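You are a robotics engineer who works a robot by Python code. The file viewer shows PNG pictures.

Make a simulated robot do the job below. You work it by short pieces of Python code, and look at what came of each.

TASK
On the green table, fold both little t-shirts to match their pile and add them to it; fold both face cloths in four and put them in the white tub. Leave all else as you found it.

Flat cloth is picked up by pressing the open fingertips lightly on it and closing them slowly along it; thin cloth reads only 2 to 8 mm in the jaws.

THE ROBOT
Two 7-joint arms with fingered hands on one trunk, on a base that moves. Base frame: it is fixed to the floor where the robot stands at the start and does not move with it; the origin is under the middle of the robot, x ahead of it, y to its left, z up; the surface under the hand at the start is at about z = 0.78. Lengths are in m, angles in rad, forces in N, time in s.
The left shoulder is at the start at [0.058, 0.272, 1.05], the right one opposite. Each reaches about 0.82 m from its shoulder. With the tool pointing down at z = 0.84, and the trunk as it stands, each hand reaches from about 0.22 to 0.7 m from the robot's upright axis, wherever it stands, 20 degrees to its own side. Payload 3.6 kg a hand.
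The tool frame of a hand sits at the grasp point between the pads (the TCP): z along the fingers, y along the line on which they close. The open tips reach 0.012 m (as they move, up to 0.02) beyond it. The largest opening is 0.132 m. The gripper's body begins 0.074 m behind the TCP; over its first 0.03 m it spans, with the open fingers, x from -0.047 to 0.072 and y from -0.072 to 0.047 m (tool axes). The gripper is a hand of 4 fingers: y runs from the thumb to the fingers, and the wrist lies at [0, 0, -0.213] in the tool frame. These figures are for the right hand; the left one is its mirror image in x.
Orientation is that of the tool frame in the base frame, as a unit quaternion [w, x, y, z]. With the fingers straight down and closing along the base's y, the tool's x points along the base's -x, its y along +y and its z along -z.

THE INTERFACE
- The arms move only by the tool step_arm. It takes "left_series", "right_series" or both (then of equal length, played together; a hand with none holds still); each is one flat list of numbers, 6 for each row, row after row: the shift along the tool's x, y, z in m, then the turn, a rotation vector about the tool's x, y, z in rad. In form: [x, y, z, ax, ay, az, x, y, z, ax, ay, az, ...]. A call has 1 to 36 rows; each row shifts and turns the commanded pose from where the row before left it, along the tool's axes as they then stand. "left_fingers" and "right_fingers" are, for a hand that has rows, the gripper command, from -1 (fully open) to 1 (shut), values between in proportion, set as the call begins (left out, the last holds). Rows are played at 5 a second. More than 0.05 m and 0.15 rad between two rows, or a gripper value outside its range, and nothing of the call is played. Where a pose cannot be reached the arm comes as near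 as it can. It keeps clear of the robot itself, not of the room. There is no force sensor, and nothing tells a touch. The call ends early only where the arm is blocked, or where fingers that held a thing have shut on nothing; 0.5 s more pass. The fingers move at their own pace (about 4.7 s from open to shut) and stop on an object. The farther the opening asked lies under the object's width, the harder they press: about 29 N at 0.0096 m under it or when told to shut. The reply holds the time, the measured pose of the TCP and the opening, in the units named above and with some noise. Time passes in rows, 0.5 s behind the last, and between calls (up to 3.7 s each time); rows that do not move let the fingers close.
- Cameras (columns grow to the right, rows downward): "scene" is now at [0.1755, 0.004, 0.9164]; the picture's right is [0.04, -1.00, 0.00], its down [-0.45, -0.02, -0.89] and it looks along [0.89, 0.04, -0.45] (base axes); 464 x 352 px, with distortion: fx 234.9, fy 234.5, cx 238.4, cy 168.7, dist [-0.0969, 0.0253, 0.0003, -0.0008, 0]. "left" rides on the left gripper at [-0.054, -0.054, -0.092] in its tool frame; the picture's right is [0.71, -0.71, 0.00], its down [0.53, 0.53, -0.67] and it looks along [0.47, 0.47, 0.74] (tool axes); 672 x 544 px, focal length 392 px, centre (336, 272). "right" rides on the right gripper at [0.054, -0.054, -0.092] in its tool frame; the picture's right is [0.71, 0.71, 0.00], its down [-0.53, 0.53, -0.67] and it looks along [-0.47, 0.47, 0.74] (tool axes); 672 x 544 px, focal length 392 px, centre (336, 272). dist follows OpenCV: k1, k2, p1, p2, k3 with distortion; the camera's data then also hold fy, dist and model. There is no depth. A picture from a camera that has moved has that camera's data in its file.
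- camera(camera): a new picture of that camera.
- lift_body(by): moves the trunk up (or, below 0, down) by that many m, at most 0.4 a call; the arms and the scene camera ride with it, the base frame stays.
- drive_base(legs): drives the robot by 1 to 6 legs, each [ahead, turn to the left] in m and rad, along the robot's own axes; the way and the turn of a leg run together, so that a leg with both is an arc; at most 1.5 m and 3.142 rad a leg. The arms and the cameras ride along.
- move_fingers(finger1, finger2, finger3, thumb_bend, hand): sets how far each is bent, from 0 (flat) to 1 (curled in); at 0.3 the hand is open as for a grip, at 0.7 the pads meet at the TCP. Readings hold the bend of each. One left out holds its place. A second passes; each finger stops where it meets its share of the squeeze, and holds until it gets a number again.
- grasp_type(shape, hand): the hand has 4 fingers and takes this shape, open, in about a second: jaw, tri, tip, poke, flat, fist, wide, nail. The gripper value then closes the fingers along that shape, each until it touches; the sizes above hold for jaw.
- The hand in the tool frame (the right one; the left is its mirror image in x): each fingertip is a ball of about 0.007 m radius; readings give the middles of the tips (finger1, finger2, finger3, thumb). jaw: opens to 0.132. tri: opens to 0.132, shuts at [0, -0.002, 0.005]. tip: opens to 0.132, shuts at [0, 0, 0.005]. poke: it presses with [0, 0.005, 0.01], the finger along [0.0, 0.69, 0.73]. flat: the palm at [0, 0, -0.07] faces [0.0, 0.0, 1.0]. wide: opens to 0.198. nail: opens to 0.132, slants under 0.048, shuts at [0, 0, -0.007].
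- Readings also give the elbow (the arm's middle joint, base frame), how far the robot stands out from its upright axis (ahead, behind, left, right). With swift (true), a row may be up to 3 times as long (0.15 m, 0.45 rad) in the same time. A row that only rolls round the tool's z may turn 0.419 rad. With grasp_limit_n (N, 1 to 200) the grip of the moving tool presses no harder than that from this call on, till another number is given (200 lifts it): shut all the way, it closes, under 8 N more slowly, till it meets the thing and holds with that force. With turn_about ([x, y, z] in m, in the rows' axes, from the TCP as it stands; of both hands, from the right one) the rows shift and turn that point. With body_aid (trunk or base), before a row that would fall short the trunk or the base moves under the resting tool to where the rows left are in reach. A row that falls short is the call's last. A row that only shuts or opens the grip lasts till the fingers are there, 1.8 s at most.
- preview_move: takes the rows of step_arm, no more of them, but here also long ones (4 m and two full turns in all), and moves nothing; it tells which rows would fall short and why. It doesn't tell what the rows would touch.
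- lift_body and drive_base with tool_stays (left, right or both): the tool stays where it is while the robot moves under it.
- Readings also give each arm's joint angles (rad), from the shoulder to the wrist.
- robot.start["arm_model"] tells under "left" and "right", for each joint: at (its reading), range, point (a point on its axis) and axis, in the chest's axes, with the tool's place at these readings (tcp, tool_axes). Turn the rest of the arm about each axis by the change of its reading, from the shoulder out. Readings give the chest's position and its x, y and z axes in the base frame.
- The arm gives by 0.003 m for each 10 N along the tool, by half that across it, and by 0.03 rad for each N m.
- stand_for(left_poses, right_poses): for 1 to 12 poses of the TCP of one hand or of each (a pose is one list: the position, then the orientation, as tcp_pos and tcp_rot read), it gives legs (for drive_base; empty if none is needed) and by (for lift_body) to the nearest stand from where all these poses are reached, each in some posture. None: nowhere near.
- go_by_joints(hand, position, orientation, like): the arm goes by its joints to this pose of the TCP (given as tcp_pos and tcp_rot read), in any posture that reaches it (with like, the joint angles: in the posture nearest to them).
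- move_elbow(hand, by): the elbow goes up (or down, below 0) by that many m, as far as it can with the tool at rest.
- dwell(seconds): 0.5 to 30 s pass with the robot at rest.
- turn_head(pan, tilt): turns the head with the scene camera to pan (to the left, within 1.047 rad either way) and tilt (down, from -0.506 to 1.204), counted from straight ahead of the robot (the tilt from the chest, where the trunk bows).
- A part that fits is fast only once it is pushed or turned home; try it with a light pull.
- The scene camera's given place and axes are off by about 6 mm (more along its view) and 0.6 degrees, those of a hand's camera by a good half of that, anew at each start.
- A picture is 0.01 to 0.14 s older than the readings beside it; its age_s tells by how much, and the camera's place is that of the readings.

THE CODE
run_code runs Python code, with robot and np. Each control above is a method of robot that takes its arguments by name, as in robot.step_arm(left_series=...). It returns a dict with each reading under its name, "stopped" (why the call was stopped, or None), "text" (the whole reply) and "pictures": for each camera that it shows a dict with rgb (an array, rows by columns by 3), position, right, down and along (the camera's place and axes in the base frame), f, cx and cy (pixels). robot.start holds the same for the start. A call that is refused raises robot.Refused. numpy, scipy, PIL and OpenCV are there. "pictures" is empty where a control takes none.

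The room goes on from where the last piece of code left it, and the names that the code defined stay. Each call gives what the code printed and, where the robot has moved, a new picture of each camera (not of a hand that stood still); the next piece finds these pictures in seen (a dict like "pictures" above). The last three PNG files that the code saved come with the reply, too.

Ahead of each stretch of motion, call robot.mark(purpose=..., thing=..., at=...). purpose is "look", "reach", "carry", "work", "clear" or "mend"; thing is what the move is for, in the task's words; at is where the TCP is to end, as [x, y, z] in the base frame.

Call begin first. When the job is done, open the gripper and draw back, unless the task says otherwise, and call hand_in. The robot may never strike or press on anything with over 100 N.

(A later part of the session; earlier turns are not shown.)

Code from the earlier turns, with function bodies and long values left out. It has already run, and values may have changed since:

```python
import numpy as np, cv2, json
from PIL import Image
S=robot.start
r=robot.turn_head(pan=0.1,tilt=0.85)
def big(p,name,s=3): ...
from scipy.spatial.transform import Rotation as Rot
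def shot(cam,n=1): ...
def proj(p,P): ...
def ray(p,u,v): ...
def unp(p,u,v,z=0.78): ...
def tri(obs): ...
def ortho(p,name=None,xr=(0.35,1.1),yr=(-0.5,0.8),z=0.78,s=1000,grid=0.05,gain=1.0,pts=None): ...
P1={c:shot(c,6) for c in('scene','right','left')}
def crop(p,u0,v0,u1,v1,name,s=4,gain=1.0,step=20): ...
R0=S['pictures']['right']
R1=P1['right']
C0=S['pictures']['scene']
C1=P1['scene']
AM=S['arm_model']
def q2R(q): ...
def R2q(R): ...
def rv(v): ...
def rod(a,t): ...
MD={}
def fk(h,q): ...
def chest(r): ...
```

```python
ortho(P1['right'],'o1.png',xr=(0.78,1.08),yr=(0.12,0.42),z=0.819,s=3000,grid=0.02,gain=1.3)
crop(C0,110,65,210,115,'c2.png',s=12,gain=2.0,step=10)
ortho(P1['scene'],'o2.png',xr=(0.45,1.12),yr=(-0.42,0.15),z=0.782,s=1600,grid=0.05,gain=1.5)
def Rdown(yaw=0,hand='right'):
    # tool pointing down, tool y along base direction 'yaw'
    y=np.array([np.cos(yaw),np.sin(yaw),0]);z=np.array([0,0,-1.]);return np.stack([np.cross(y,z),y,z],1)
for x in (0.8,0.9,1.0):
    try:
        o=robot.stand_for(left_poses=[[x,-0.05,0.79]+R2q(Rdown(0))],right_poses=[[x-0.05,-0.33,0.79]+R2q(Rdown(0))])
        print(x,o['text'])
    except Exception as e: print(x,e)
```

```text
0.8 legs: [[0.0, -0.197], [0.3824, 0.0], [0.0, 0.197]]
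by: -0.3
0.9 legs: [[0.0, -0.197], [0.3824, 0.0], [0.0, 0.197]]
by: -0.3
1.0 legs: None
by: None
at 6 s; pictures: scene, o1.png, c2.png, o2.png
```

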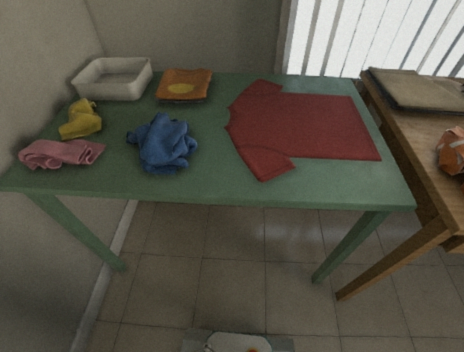

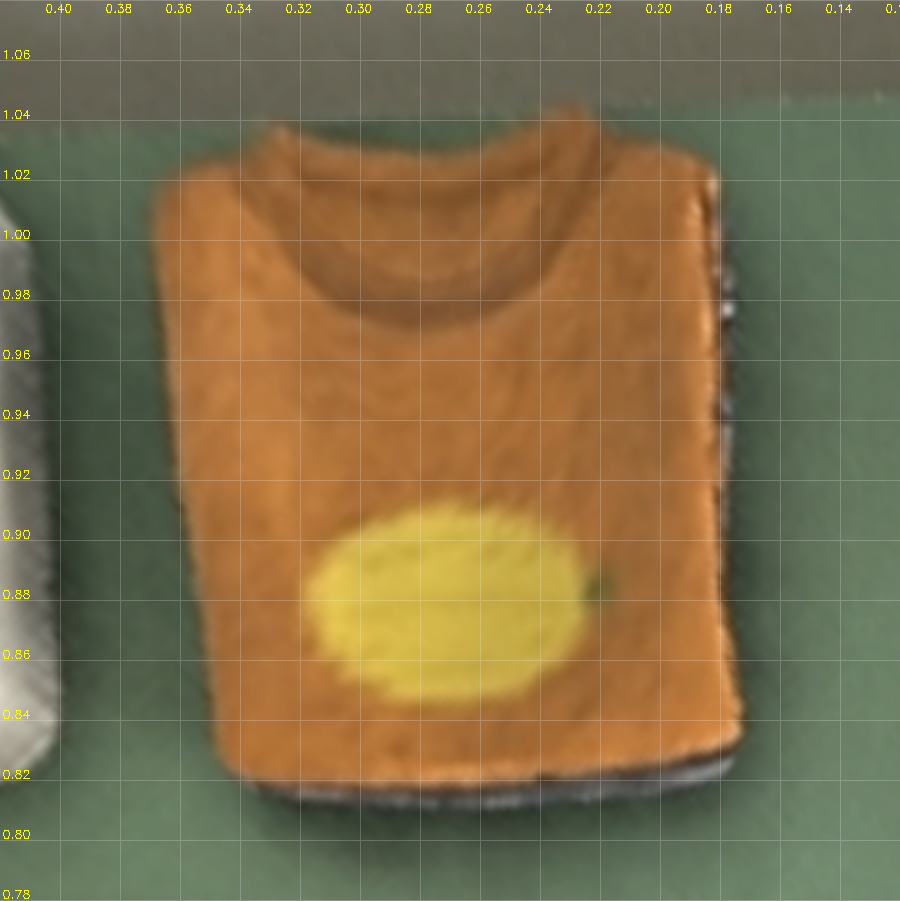

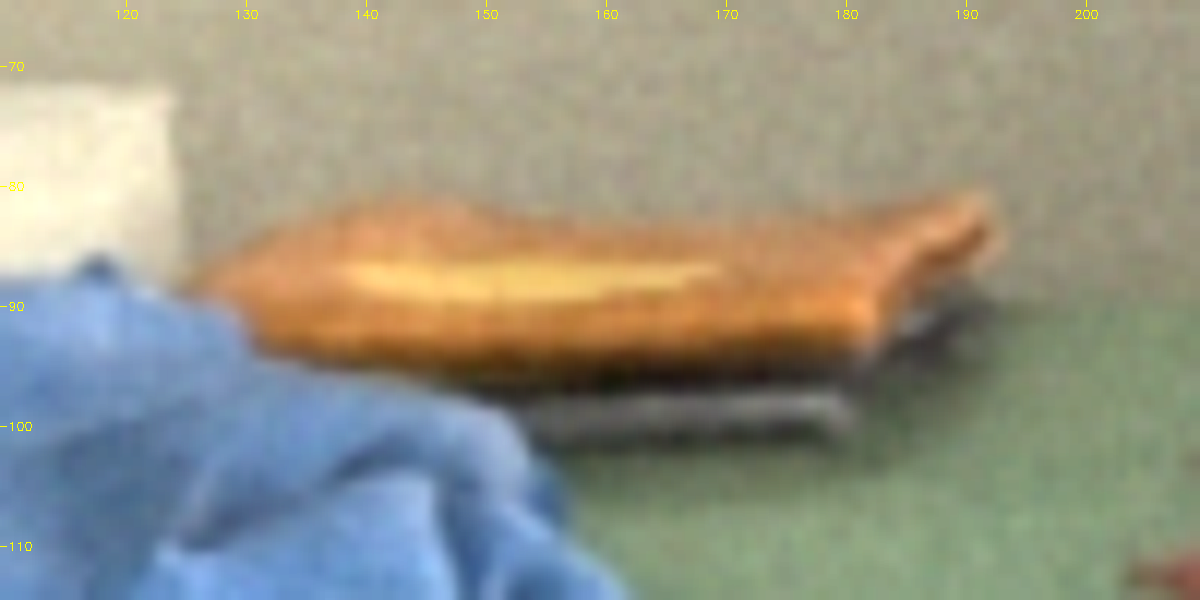

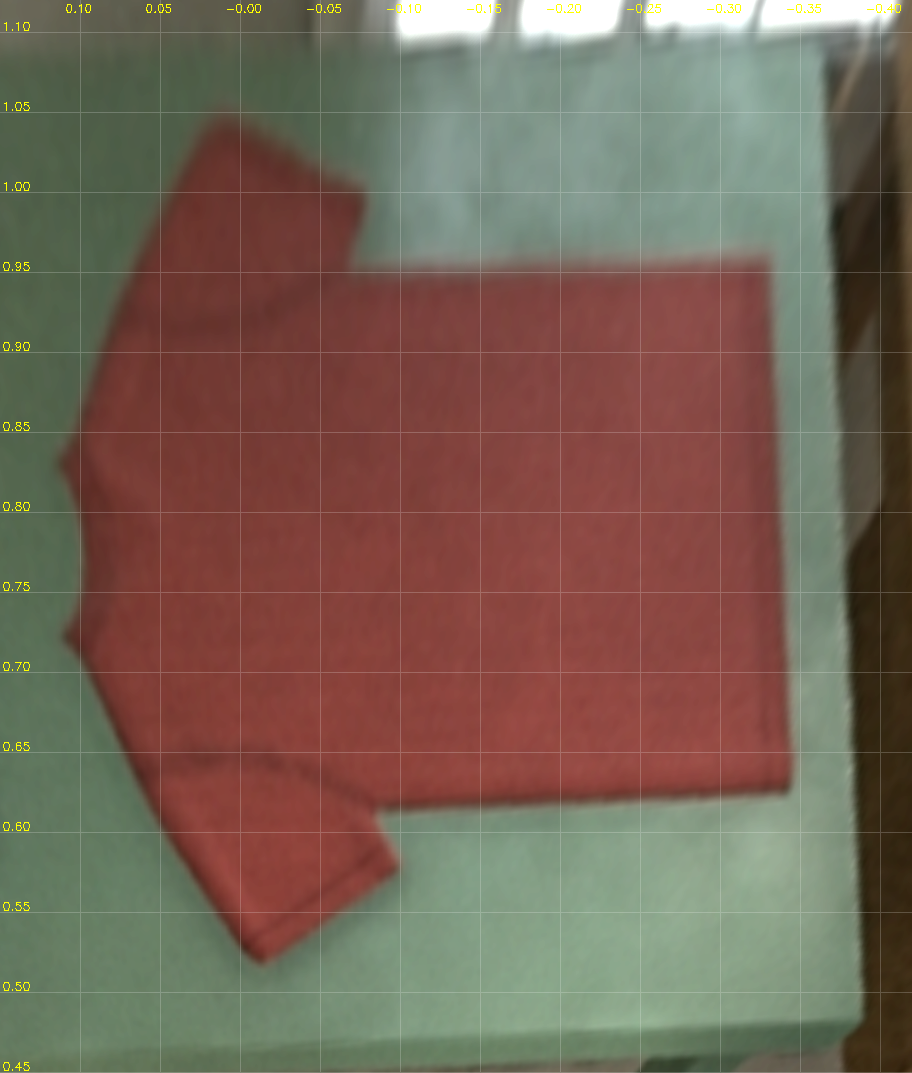

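```python
def legs2pose(legs,p0=(0,0,0)):
    x,y,t=p0
    for a,b in legs:
        if abs(b)<1e-6: x+=a*np.cos(t);y+=a*np.sin(t)
        else:
            x+=a/b*(np.sin(t+b)-np.sin(t)); y+=-a/b*(np.cos(t+b)-np.cos(t))
        t+=b
    return np.array([x,y,t])
for x,y in [(0.6,-0.2),(0.7,-0.2),(0.8,-0.2),(0.9,-0.2),(0.95,-0.2),(1.0,-0.2),(1.05,-0.2),(1.1,-0.2),(1.2,-0.2),(1.0,0.2),(1.0,0.4)]:
    o=robot.stand_for(right_poses=[[x,y,0.79]+R2q(Rdown(0))])
    print('R',x,y,o['legs'],o['by'],legs2pose(o['legs']) if o['legs'] is not None else None)
for x,y in [(0.6,0.5),(0.8,0.5),(0.93,0.55),(1.0,0.4),(1.0,0.2),(1.1,0.2)]:
    o=robot.stand_for(left_poses=[[x,y,0.83]+R2q(Rdown(0))])
    print('L',x,y,o['legs'],o['by'],legs2pose(o['legs']) if o['legs'] is not None else None)
```

```text
R 0.6 -0.2 [[0.075, 0.0]] -0.3 [0.075 0.    0.   ]
R 0.7 -0.2 [[0.225, 0.0]] -0.2 [0.225 0.    0.   ]
R 0.8 -0.2 [[0.0, 0.197], [0.3824, 0.0], [0.0, -0.197]] -0.1 [0.375  0.0748 0.    ]
R 0.9 -0.2 [[0.0, 0.197], [0.3824, 0.0], [0.0, -0.197]] -0.3 [0.375  0.0748 0.    ]
R 0.95 -0.2 [[0.375, 0.0], [0.0, 0.262]] -0.3 [0.375 0.    0.262]
R 1.0 -0.2 [[0.375, 0.0], [0.0, 0.524]] -0.3 [0.375 0.    0.524]
R 1.05 -0.2 [[0.375, 0.0], [0.0, 0.524]] -0.3 [0.375 0.    0.524]
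R 1.1 -0.2 [[0.375, 0.0], [0.0, 1.047]] -0.3 [0.375 0.    1.047]
R 1.2 -0.2 [[0.0, -0.197], [0.3824, 0.0], [0.0, 1.244]] -0.3 [ 0.375  -0.0748  1.047 ]
R 1.0 0.2 [[0.0, 0.197], [0.3824, 0.0], [0.0, 0.85]] -0.2 [0.375  0.0748 1.047 ]
R 1.0 0.4 [[0.0, 0.785], [0.4243, 0.0], [0.0, 0.262]] -0.3 [0.3001 0.2999 1.047 ]
L 0.6 0.5 [[0.0, 0.464], [0.1677, 0.0], [0.0, -0.464]] -0.2 [0.15   0.0751 0.    ]
L 0.8 0.5 [[0.0, 0.197], [0.3824, 0.0], [0.0, -0.197]] -0.1 [0.375  0.0748 0.    ]
L 0.93 0.55 [[0.0, 0.197], [0.3824, 0.0], [0.0, -0.459]] -0.3 [ 0.375   0.0748 -0.262 ]
L 1.0 0.4 [[0.0, 0.197], [0.3824, 0.0], [0.0, -0.721]] -0.2 [ 0.375   0.0748 -0.524 ]
L 1.0 0.2 [[0.375, 0.0], [0.0, -0.524]] -0.2 [ 0.375  0.    -0.524]
L 1.1 0.2 [[0.0, 0.197], [0.3824, 0.0], [0.0, -1.244]] -0.2 [ 0.375   0.0748 -1.047 ]
at 6 s; pictures: scene
```

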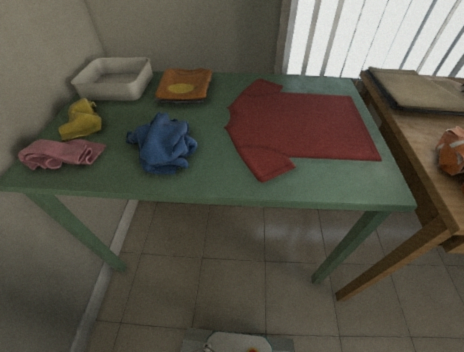

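```python
crop(C1,160,190,464,352,'c1.png',s=4,gain=2.2)
print('leg RF foot',unp(C1,313,281,0),unp(C1,318,283,0),unp(C1,312,277,0))
print('leg LF foot',unp(C1,125,268,0),unp(C1,120,271,0))
print('brown leg',unp(C1,337,299,0))
print('wall base',unp(C1,138,203,0),unp(C1,83,351,0), unp(C0,121,228,0), unp(C0,356/1,224,0))
for z in (0.05,0.15,0.25,0.35): print(z,unp(C1,185,328,z),unp(C1,293,339,z),unp(C1,215,332,z),unp(C1,268,337,z))
print('table corners',unp(C1,416,206,0.78),unp(C1,352,78,0.78),unp(C1,0,183,0.78))
```

```text
leg RF foot [ 0.5247 -0.3341  0.    ] [ 0.5166 -0.3587  0.    ] [ 0.5443 -0.3307  0.    ]
leg LF foot [0.4885 0.6395 0.    ] [0.4699 0.6601 0.    ]
brown leg [ 0.4469 -0.4451  0.    ]
wall base [0.8891 0.7184 0.    ] [0.1147 0.6862 0.    ] [1.1784 0.7322 0.    ] [ 1.2697 -0.657  -0.    ]
0.05 [0.2558 0.2505 0.05  ] [ 0.2599 -0.215   0.05  ] [0.2555 0.1186 0.05  ] [ 0.2587 -0.1087  0.05  ]
0.15 [0.2475 0.2301 0.15  ] [ 0.2513 -0.1962  0.15  ] [0.2472 0.1093 0.15  ] [ 0.2502 -0.0989  0.15  ]
0.25 [0.2393 0.2097 0.25  ] [ 0.2427 -0.1775  0.25  ] [0.239 0.1   0.25 ] [ 0.2417 -0.089   0.25  ]
0.35 [0.231  0.1893 0.35  ] [ 0.2341 -0.1587  0.35  ] [0.2308 0.0907 0.35  ] [ 0.2332 -0.0792  0.35  ]
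table corners [ 0.4817 -0.3868  0.78  ] [ 1.1056 -0.373   0.78  ] [0.445  0.6741 0.78  ]
at 6 s; pictures: c1.png
```

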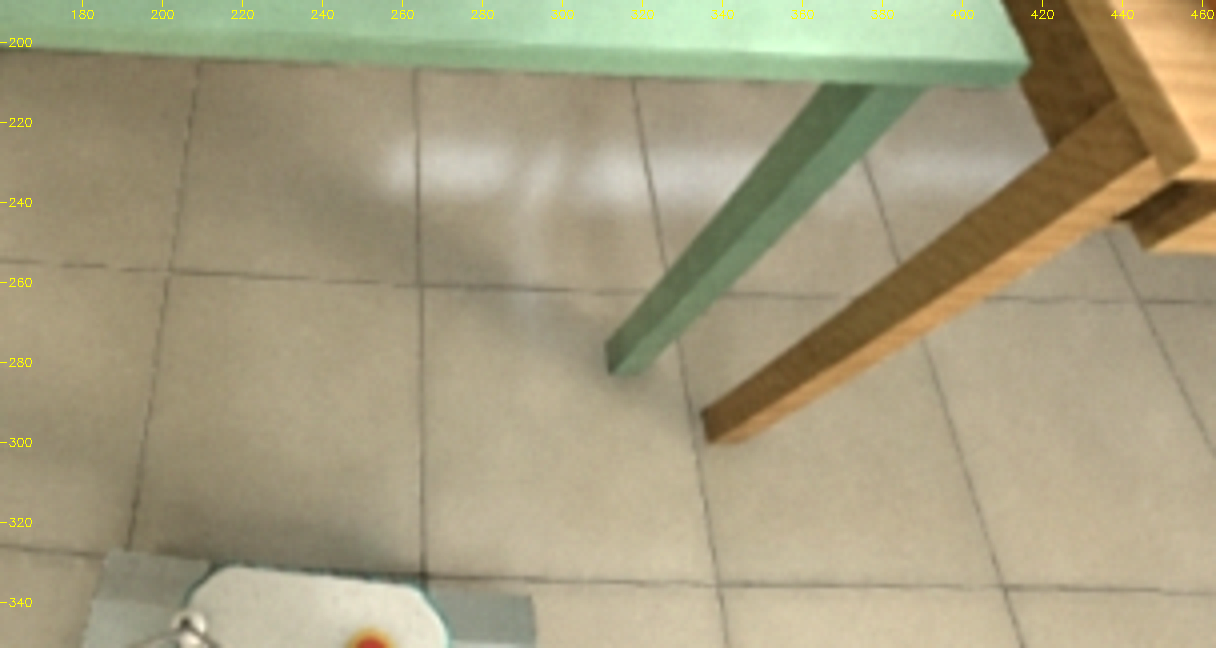

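```python
robot.mark(purpose="reach", thing="red t-shirt", at=[0.64,-0.19,1.39])
r=robot.drive_base(legs=[[0.192,-0.3]])
def brief(r,hands=('left','right')):
    print('t',r['clock'],'stopped',r['stopped'],'base',r['robot x, y, heading'],'chest',r['chest position'],'out',r['stands out'])
    for h in hands:
        print(' ',h,r[h+'_tcp_pos'],r[h+'_tcp_rot'],'w',r[h+'_width'],'bend',r[h+'_bend'],'q',r[h+'_joint angles'],'elb',r[h+'_elbow'])
brief(r)
P2={c:shot(c,6) for c in('scene','right','left')}
ortho(P2['scene'],'o1.png',xr=(0.42,1.12),yr=(-0.45,0.45),z=0.782,s=1400,gain=1.5)
ortho(P2['right'],'o2.png',xr=(0.42,1.12),yr=(-0.45,0.45),z=0.782,s=1400,gain=1.2)
C2=P2['scene']
```

```text
t 8.4 stopped None base [0.1848, -0.0202, -0.29] chest [0.1867, -0.0189, 1.3688] out [0.56, 0.26, 0.61, 0.34]
  left [0.6036, 0.2062, 1.382] [-0.002, 0.144, 0.99, -0.001] w 0.1319 bend [0.3, 0.3, 0.3, 0.3] q [1.527, 1.517, -0.869, 2.033, -1.054, 1.916, -0.572] elb [0.5072, 0.454, 1.4852]
  right [0.6434, -0.1753, 1.3911] [0.002, 0.147, 0.989, 0.001] w 0.1319 bend [0.3, 0.3, 0.3, 0.3] q [1.815, 0.339, -0.894, 1.014, 1.587, -2.014, -0.466] elb [0.4441, -0.3439, 1.48]
at 8 s; pictures: scene, right, left, o1.png, o2.png
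```

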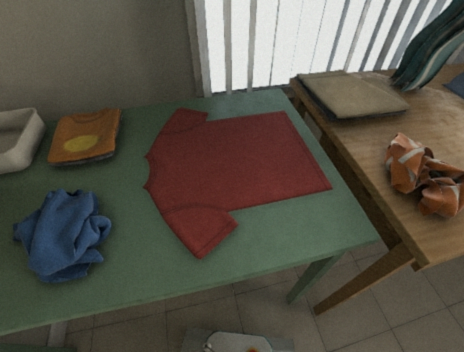

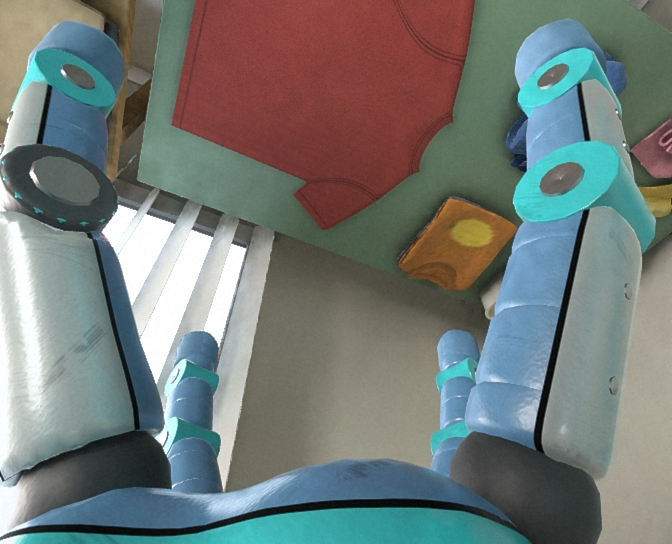

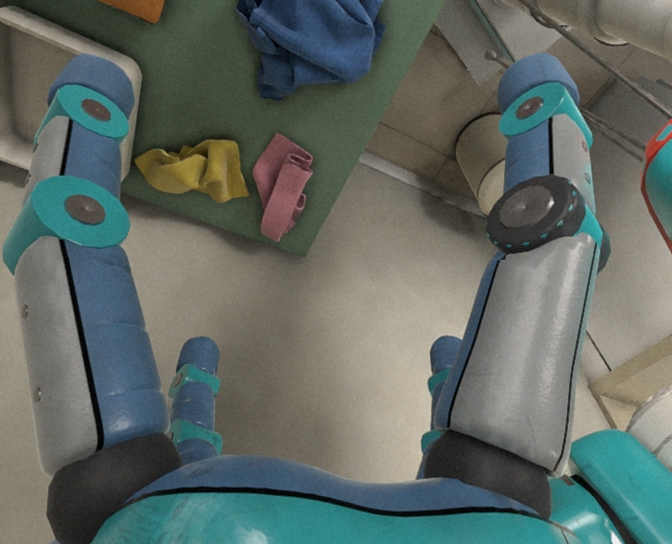

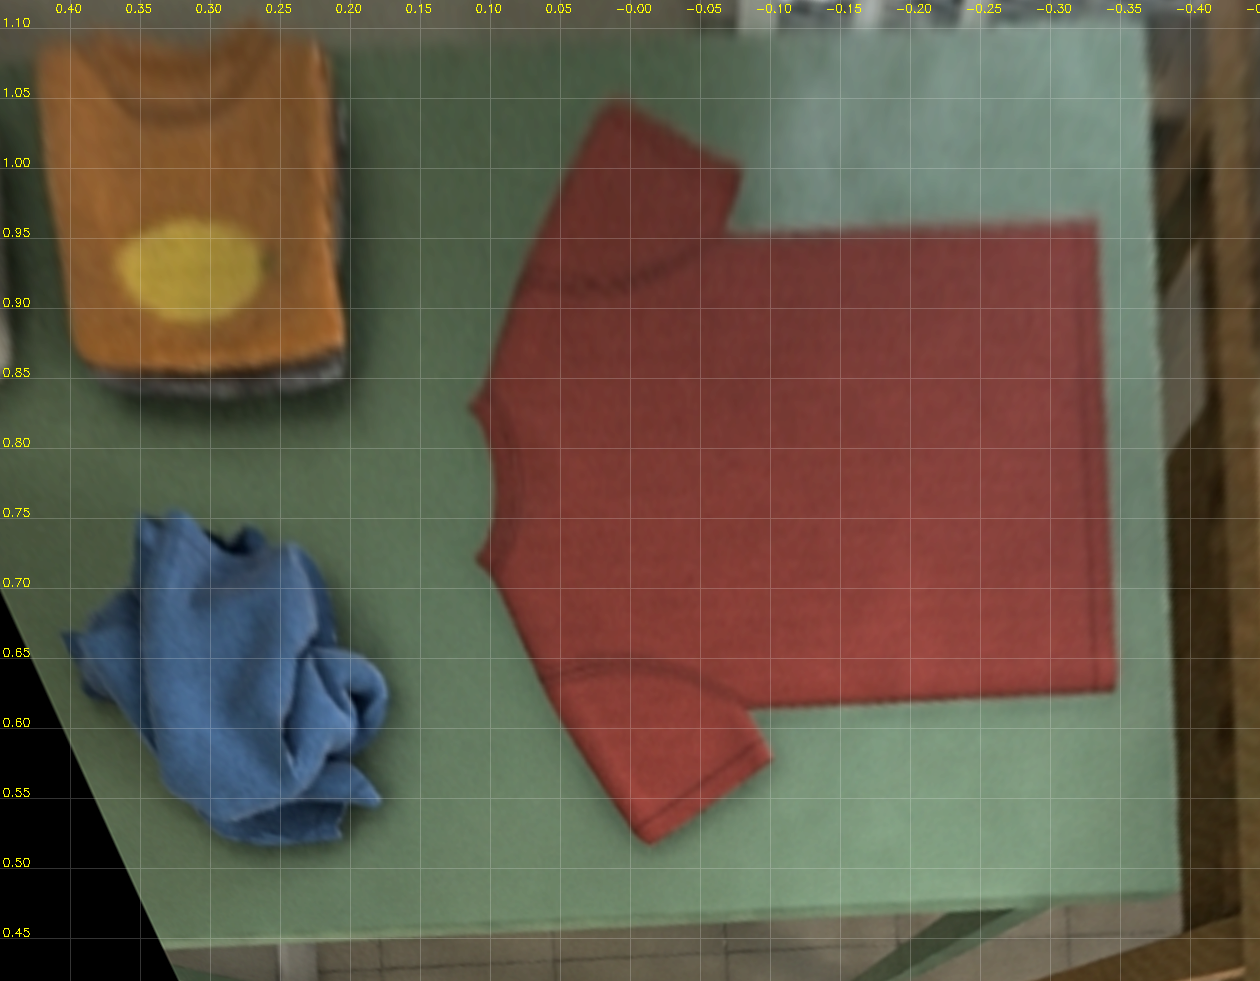

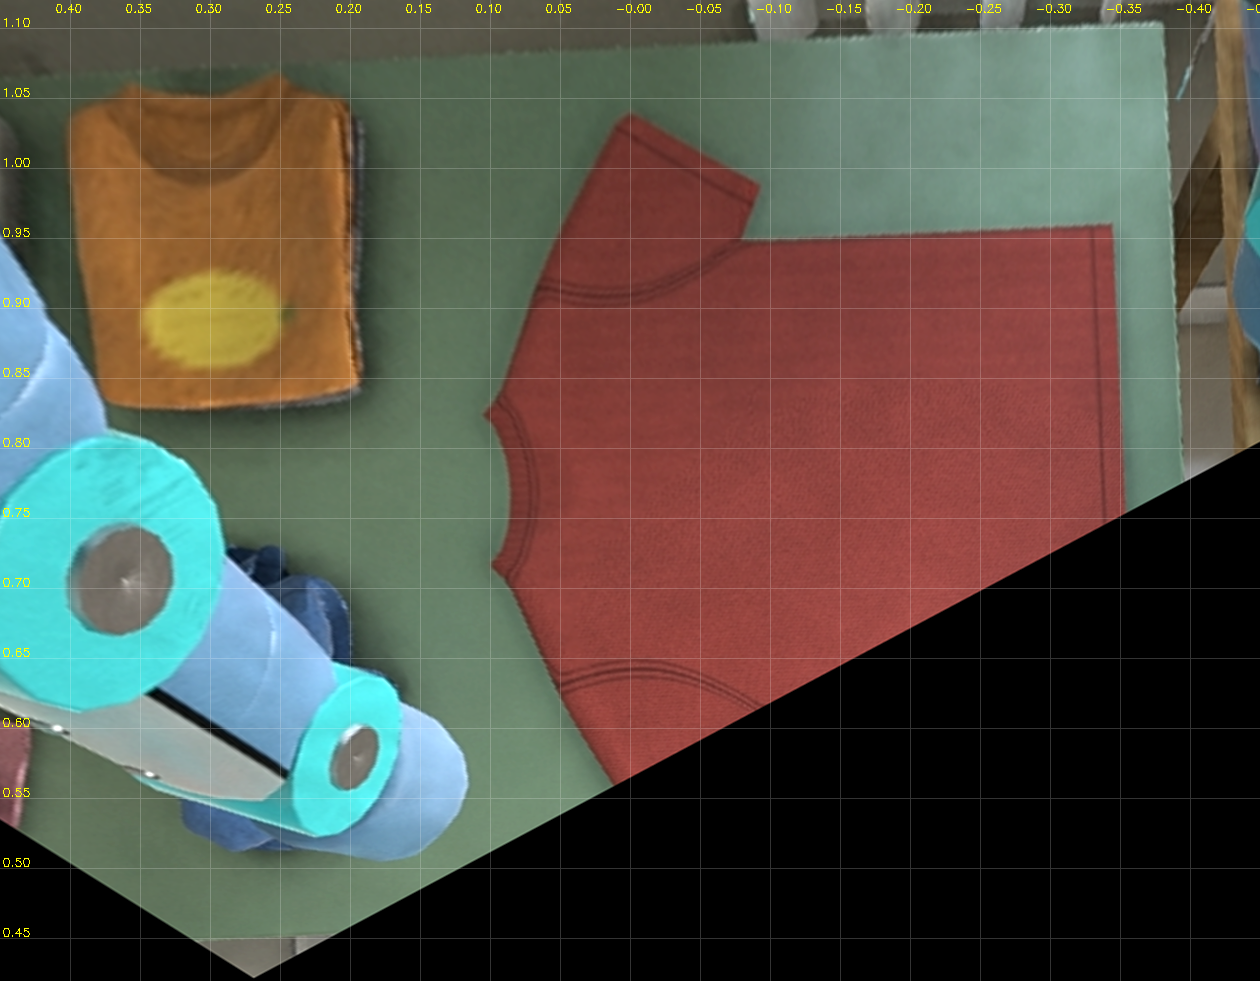

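```python
from scipy.interpolate import CubicSpline, PchipInterpolator
from scipy.spatial.transform import Slerp, RotationSpline
HS=('left','right')
CMD={}; LOG=[]; ST={}
def meas(r,h): return np.array(r[h+'_tcp_pos'],float),q2R(r[h+'_tcp_rot'])
def sync(r,hands=HS):
    ST['r']=r; LOG.append({k:v for k,v in r.items() if k not in('pictures','text')})
    for h in hands: CMD[h]=meas(r,h)
def rows_from(p,R,poses):
    out=[]
    for p2,R2 in poses:
        out+=list(R.T@(p2-p))+list(Rot.from_matrix(R.T@R2).as_rotvec()); p,R=p2,R2
    return [float(x) for x in out]
def ease(n,a=0.25):
    t=np.arange(1,n+1)/n
    v=1/(1-a)
    return np.where(t<a,v*t*t/(2*a),np.where(t>1-a,1-v*(1-t)**2/(2*a),v*(t-a/2)))
def spline(start,wps,n,knots=None,a=0.25):
    P=np.array([start[0]]+[np.array(w[0],float) for w in wps]); Rs=Rot.from_matrix(np.array([start[1]]+[w[1] for w in wps]))
    if knots is None:
        d=np.linalg.norm(np.diff(P,axis=0),axis=1)+0.12*(Rs[:-1].inv()*Rs[1:]).magnitude()+1e-6
        knots=np.r_[0,np.cumsum(d)]/d.sum()
    s=np.clip(ease(n,a),0,1)
    pp=PchipInterpolator(knots,P)(s); rr=Slerp(knots,Rs)(s).as_matrix()
    return [(pp[i],rr[i]) for i in range(n)]
def gval(w): return float(np.clip(1-w/0.066,-1,1))
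def args_for(L,R):
    kw={}
    for h,ps in(('left',L),('right',R)):
        if ps is not None: kw[h+'_series']=rows_from(*CMD[h],ps)
    return kw
def prev(L=None,R=None):
    kw=args_for(L,R)
    for k,v in kw.items():
        a=np.array(v).reshape(-1,6); print(k,len(a),'max step',np.linalg.norm(a[:,:3],axis=1).max().round(4),np.linalg.norm(a[:,3:],axis=1).max().round(3))
    o=robot.preview_move(**kw); print(o['text']); return o
def play(L=None,R=None,lw=None,rw=None,quiet=False,**extra):
    kw=args_for(L,R)
    if lw is not None: kw['left_fingers']=gval(lw)
    if rw is not None: kw['right_fingers']=gval(rw)
    r=robot.step_arm(**kw,**extra)
    ST['r']=r; LOG.append({k:v for k,v in r.items() if k not in('pictures','text')})
    for h,ps in(('left',L),('right',R)):
        if ps is None: continue
        CMD[h]=(np.array(ps[-1][0]),ps[-1][1]); p,Rm=meas(r,h)
        e=p-CMD[h][0]; er=Rot.from_matrix(Rm@CMD[h][1].T).as_rotvec()
        if not quiet: print(h,'at',p,'err',e,'rot',er.round(3),'w',r[h+'_width'],'tips',np.array(r[h+'_fingertips'])[[1,3]].ravel())
        if r['stopped']: CMD[h]=(p,Rm)
    if r['stopped']: print('STOPPED',r['stopped'],r['text'][:600])
    return r
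D=np.radians
def Rt(yaw,tilt=0,tdir=0):
    # down-pointing tool, pinch line along yaw (deg); fingers leaned by tilt (deg) toward the direction tdir (deg)
    ax=np.array([np.sin(D(tdir)),-np.cos(D(tdir)),0.])
    return rod(ax,D(tilt))@Rdown(D(yaw))
print(Rt(0,30,0)[:,2])
robot.mark(purpose="reach", thing="red t-shirt", at=[0.64,-0.19,1.19])
r=robot.lift_body(by=-0.19)
r=robot.grasp_type(shape='tip',hand='left')
r=robot.grasp_type(shape='tip',hand='right')
sync(r); brief(r); print(r['left_fingertips'],r['right_fingertips'],r['chest axes'])
```

```text
[ 0.5    0.    -0.866]
t 13.1 stopped None base [0.1848, -0.0202, -0.29] chest [0.1928, -0.0208, 1.1794] out [0.58, 0.26, 0.61, 0.34]
  left [0.6062, 0.2054, 1.1916] [-0.003, 0.145, 0.989, 0.0] w 0.1316 bend [0.09, 0.3, 0.09, 0.3] q [1.377, 1.456, -0.634, 2.039, -1.077, 2.012, -0.51] elb [0.5248, 0.449, 1.2709]
  right [0.6458, -0.1764, 1.1998] [0.002, 0.148, 0.989, 0.001] w 0.1319 bend [0.09, 0.3, 0.09, 0.22] q [1.829, 0.356, -0.899, 1.047, 1.602, -2.012, -0.442] elb [0.448, -0.349, 1.2901]
[[-0.0915, -0.0004, -0.0055], [-0.0002, 0.0733, 0.0046], [0.0918, 0.0001, -0.0056], [0.0003, -0.0739, 0.0042]] [[0.0937, 0.0, -0.0061], [-0.0004, 0.0722, 0.005], [-0.0934, 0.0001, -0.0059], [-0.0004, -0.0732, 0.0053]] [[0.9578, -0.2868, -0.02], [0.2868, 0.958, -0.0001], [0.0192, -0.0057, 0.9998]]
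at 13 s; pictures: scene, right, left
```

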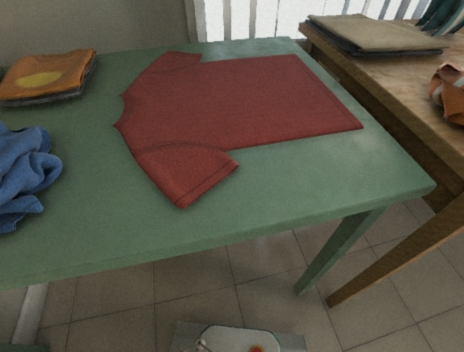

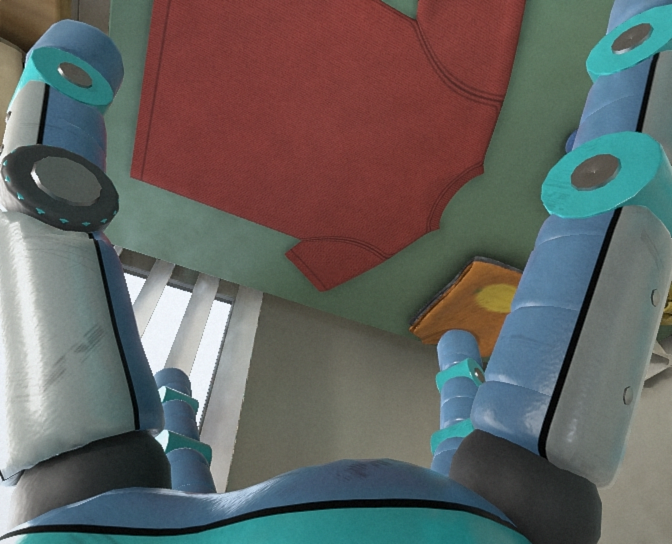

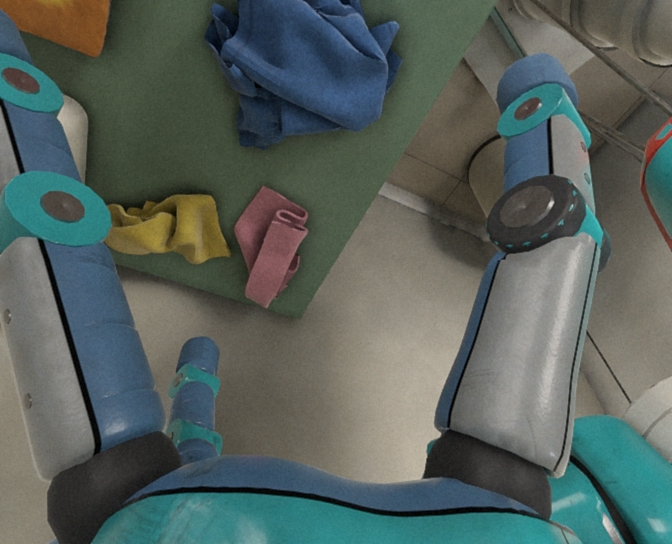

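```python
P3={c:shot(c,4) for c in('scene','right','left')}
gL=np.array([0.565,-0.05,0.85]); gR=np.array([0.648,-0.33,0.85])
L=spline(CMD['left'],[([0.585,0.03,1.0],Rt(50)),(gL,Rt(35))],20)
R=spline(CMD['right'],[([0.648,-0.29,1.0],Rt(28)),(gR,Rt(2))],20)
o=prev(L,R)
```

```text
left_series 20 max step 0.0291 0.045
right_series 20 max step 0.0264 0.086
every row is in reach
left fingertips at the last pose, as now bent (base frame): [[0.617, -0.126, 0.857], [0.624, -0.008, 0.846], [0.512, 0.025, 0.857], [0.505, -0.092, 0.846]]
right fingertips at the last pose, as now bent (base frame): [[0.644, -0.237, 0.858], [0.719, -0.327, 0.847], [0.65, -0.422, 0.858], [0.574, -0.332, 0.847]]
at 13 s; pictures: scene
```

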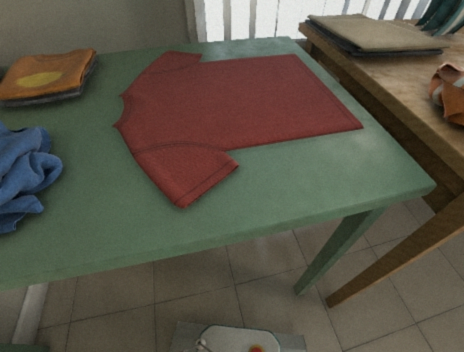

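```python
C3=P3['scene']
crop(C2,270,60,464,330,'c1.png',s=4,gain=1.8)
crop(C1,330,50,464,260,'c2.png',s=4,gain=1.8)
print(tri([(C1,361,72),(C2,289,78),(C0,355,83),(C3,297,25)]))
print(tri([(C1,459,228),(C2,427,262)]))
```

```text
(array([ 1.1064, -0.3984,  0.8141]), [array([-0.1, -1.3]), array([0.3, 1.5]), array([-0.8,  0.6]), array([ 1.1, -0.8])])
(array([ 0.4089, -0.4318,  0.8142]), [array([-0.4,  0. ]), array([ 0.4, -0. ])])
at 13 s; pictures: c1.png, c2.png
```

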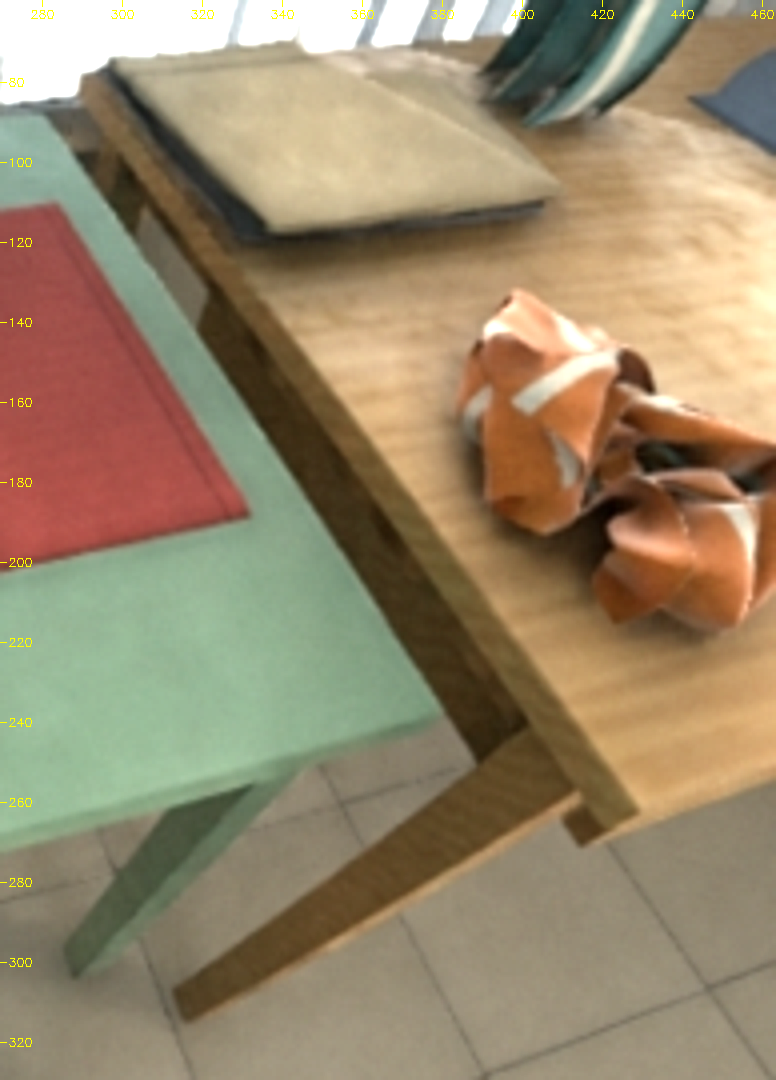

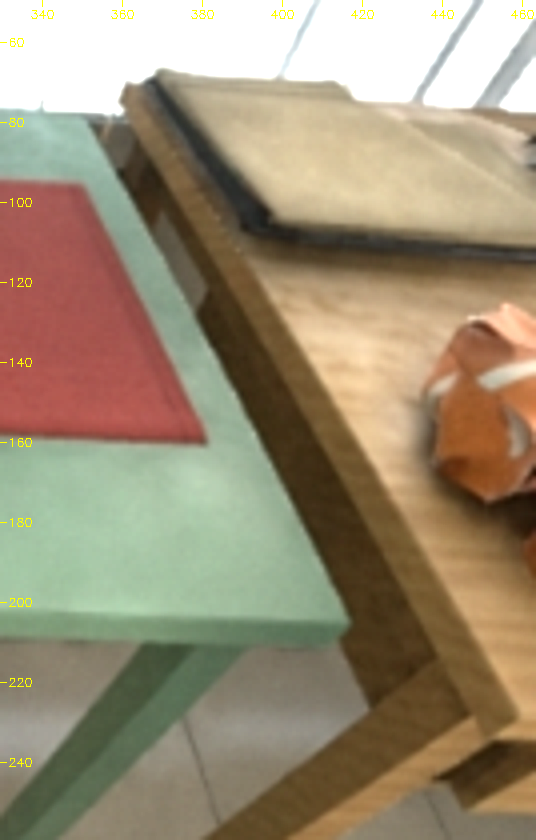

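```python
gR=np.array([0.650,-0.325,0.85])
R=spline(CMD['right'],[([0.648,-0.28,1.0],Rt(56)),(gR,Rt(47))],20)
robot.mark(purpose="reach", thing="red t-shirt, near cuff and hem corner", at=[0.565,-0.05,0.795])
r=play(L,R,lw=0.04,rw=0.04); brief(r); print(r['left_fingertips'],r['right_fingertips'])
P4={c:shot(c,4) for c in('scene','right','left')}
big(P4['scene'],'s1.png')
```

```text
left at [ 0.565  -0.0504  0.8515] err [ 0.     -0.0004  0.0015] rot [ 0.001  0.002 -0.   ] w 0.0405 tips [-0.0001  0.0253  0.0054  0.0004 -0.0269  0.005 ]
right at [ 0.6494 -0.3249  0.8516] err [-0.0006  0.0001  0.0016] rot [-0.001  0.003  0.001] w 0.0411 tips [ 0.0002  0.0254  0.0053 -0.0001 -0.0275  0.0051]
t 18.2 stopped None base [0.1848, -0.0202, -0.29] chest [0.1929, -0.0209, 1.1788] out [0.62, 0.26, 0.42, 0.44]
  left [0.565, -0.0504, 0.8515] [-0.001, 0.462, 0.887, 0.0] w 0.0405 bend [0.11, 0.58, 0.05, 0.57] q [1.22, 0.572, -1.374, 1.873, -1.878, 1.461, -0.698] elb [0.6111, 0.2322, 1.107]
  right [0.6494, -0.3249, 0.8516] [-0.001, 0.366, 0.931, -0.001] w 0.0411 bend [0.07, 0.58, 0.07, 0.57] q [1.286, 0.611, -1.358, 1.286, 1.44, -1.358, -0.185] elb [0.4061, -0.4681, 1.1321]
[[-0.0898, 0.0007, -0.0039], [-0.0001, 0.0253, 0.0054], [0.0963, 0.0006, -0.009], [0.0004, -0.0269, 0.005]] [[0.0934, -0.0003, -0.0072], [0.0002, 0.0254, 0.0053], [-0.0936, -0.0002, -0.0076], [-0.0001, -0.0275, 0.0051]]
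at 18 s; pictures: scene, right, left, s1.png
```

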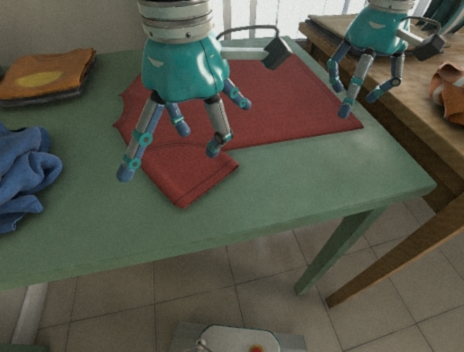

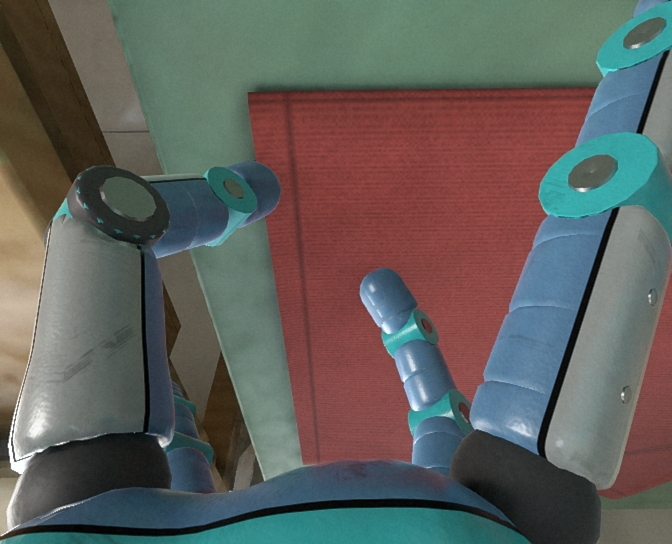

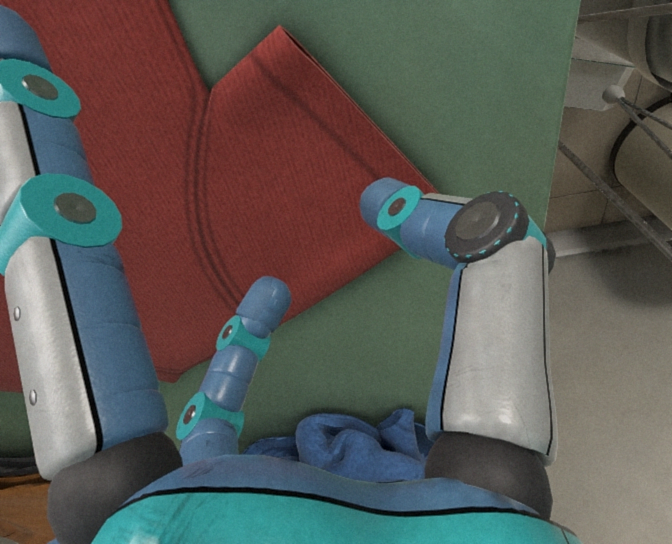

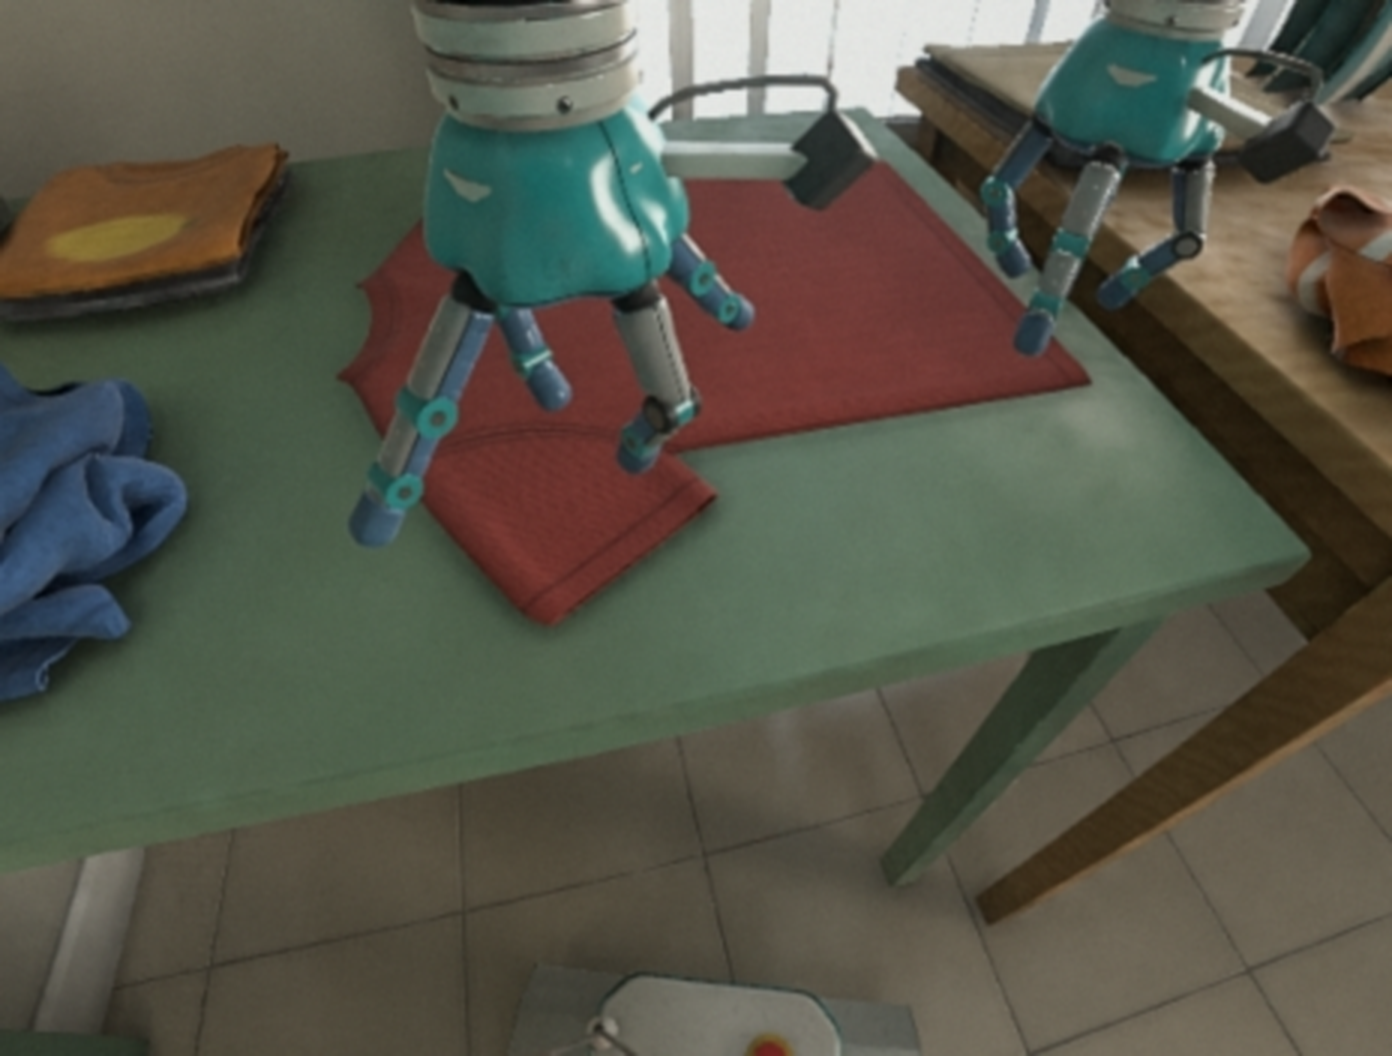

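```python
def tips_base(r,h):
    p,Rm=meas(r,h); return p+np.array(r[h+'_fingertips'])@Rm.T
ortho(P4['left'],'o1.png',xr=(0.46,0.70),yr=(-0.16,0.08),z=0.783,s=3500,grid=0.02,gain=1.4,pts=tips_base(r,'left'))
ortho(P4['right'],'o2.png',xr=(0.56,0.80),yr=(-0.46,-0.22),z=0.783,s=3500,grid=0.02,gain=1.3,pts=tips_base(r,'right'))
for h in HS: print(h,'tips in own cam',proj(P4[h],tips_base(r,h)),'in scene',proj(P4['scene'],tips_base(r,h))*3+1)
C4=P4['scene']
print(tri([(P4['left'],281,26),(C4,238.5,165),(C2,237.5,225.5)]))
print(tri([(P4['right'],248,92),(C4,363,127),(C2,331.5,188.5)]))
```

```text
left tips in own cam [[ -5.9769  13.784 ]
 [282.9303 287.2153]
 [502.9134 402.0621]
 [403.786  194.9073]] in scene [[743.6195 325.0694]
 [562.7614 405.6197]
 [379.1744 538.624 ]
 [641.4801 464.1704]]
right tips in own cam [[702.049   -1.5037]
 [388.2447 286.4983]
 [172.167  394.7021]
 [267.1671 192.6448]] in scene [[1046.8207  333.6582]
 [1033.9065  259.1265]
 [1115.5059  191.6181]
 [1127.553   286.7129]]
(array([ 0.5745, -0.1011,  0.7844]), [array([1.3, 0.9]), array([-0.7,  0.5]), array([ 0.6, -0.6])])
(array([ 0.6328, -0.3567,  0.7715]), [array([15.2, 13.8]), array([1. , 1.9]), array([ 2.3, -0.1])])
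at 18 s; pictures: o1.png, o2.png
```

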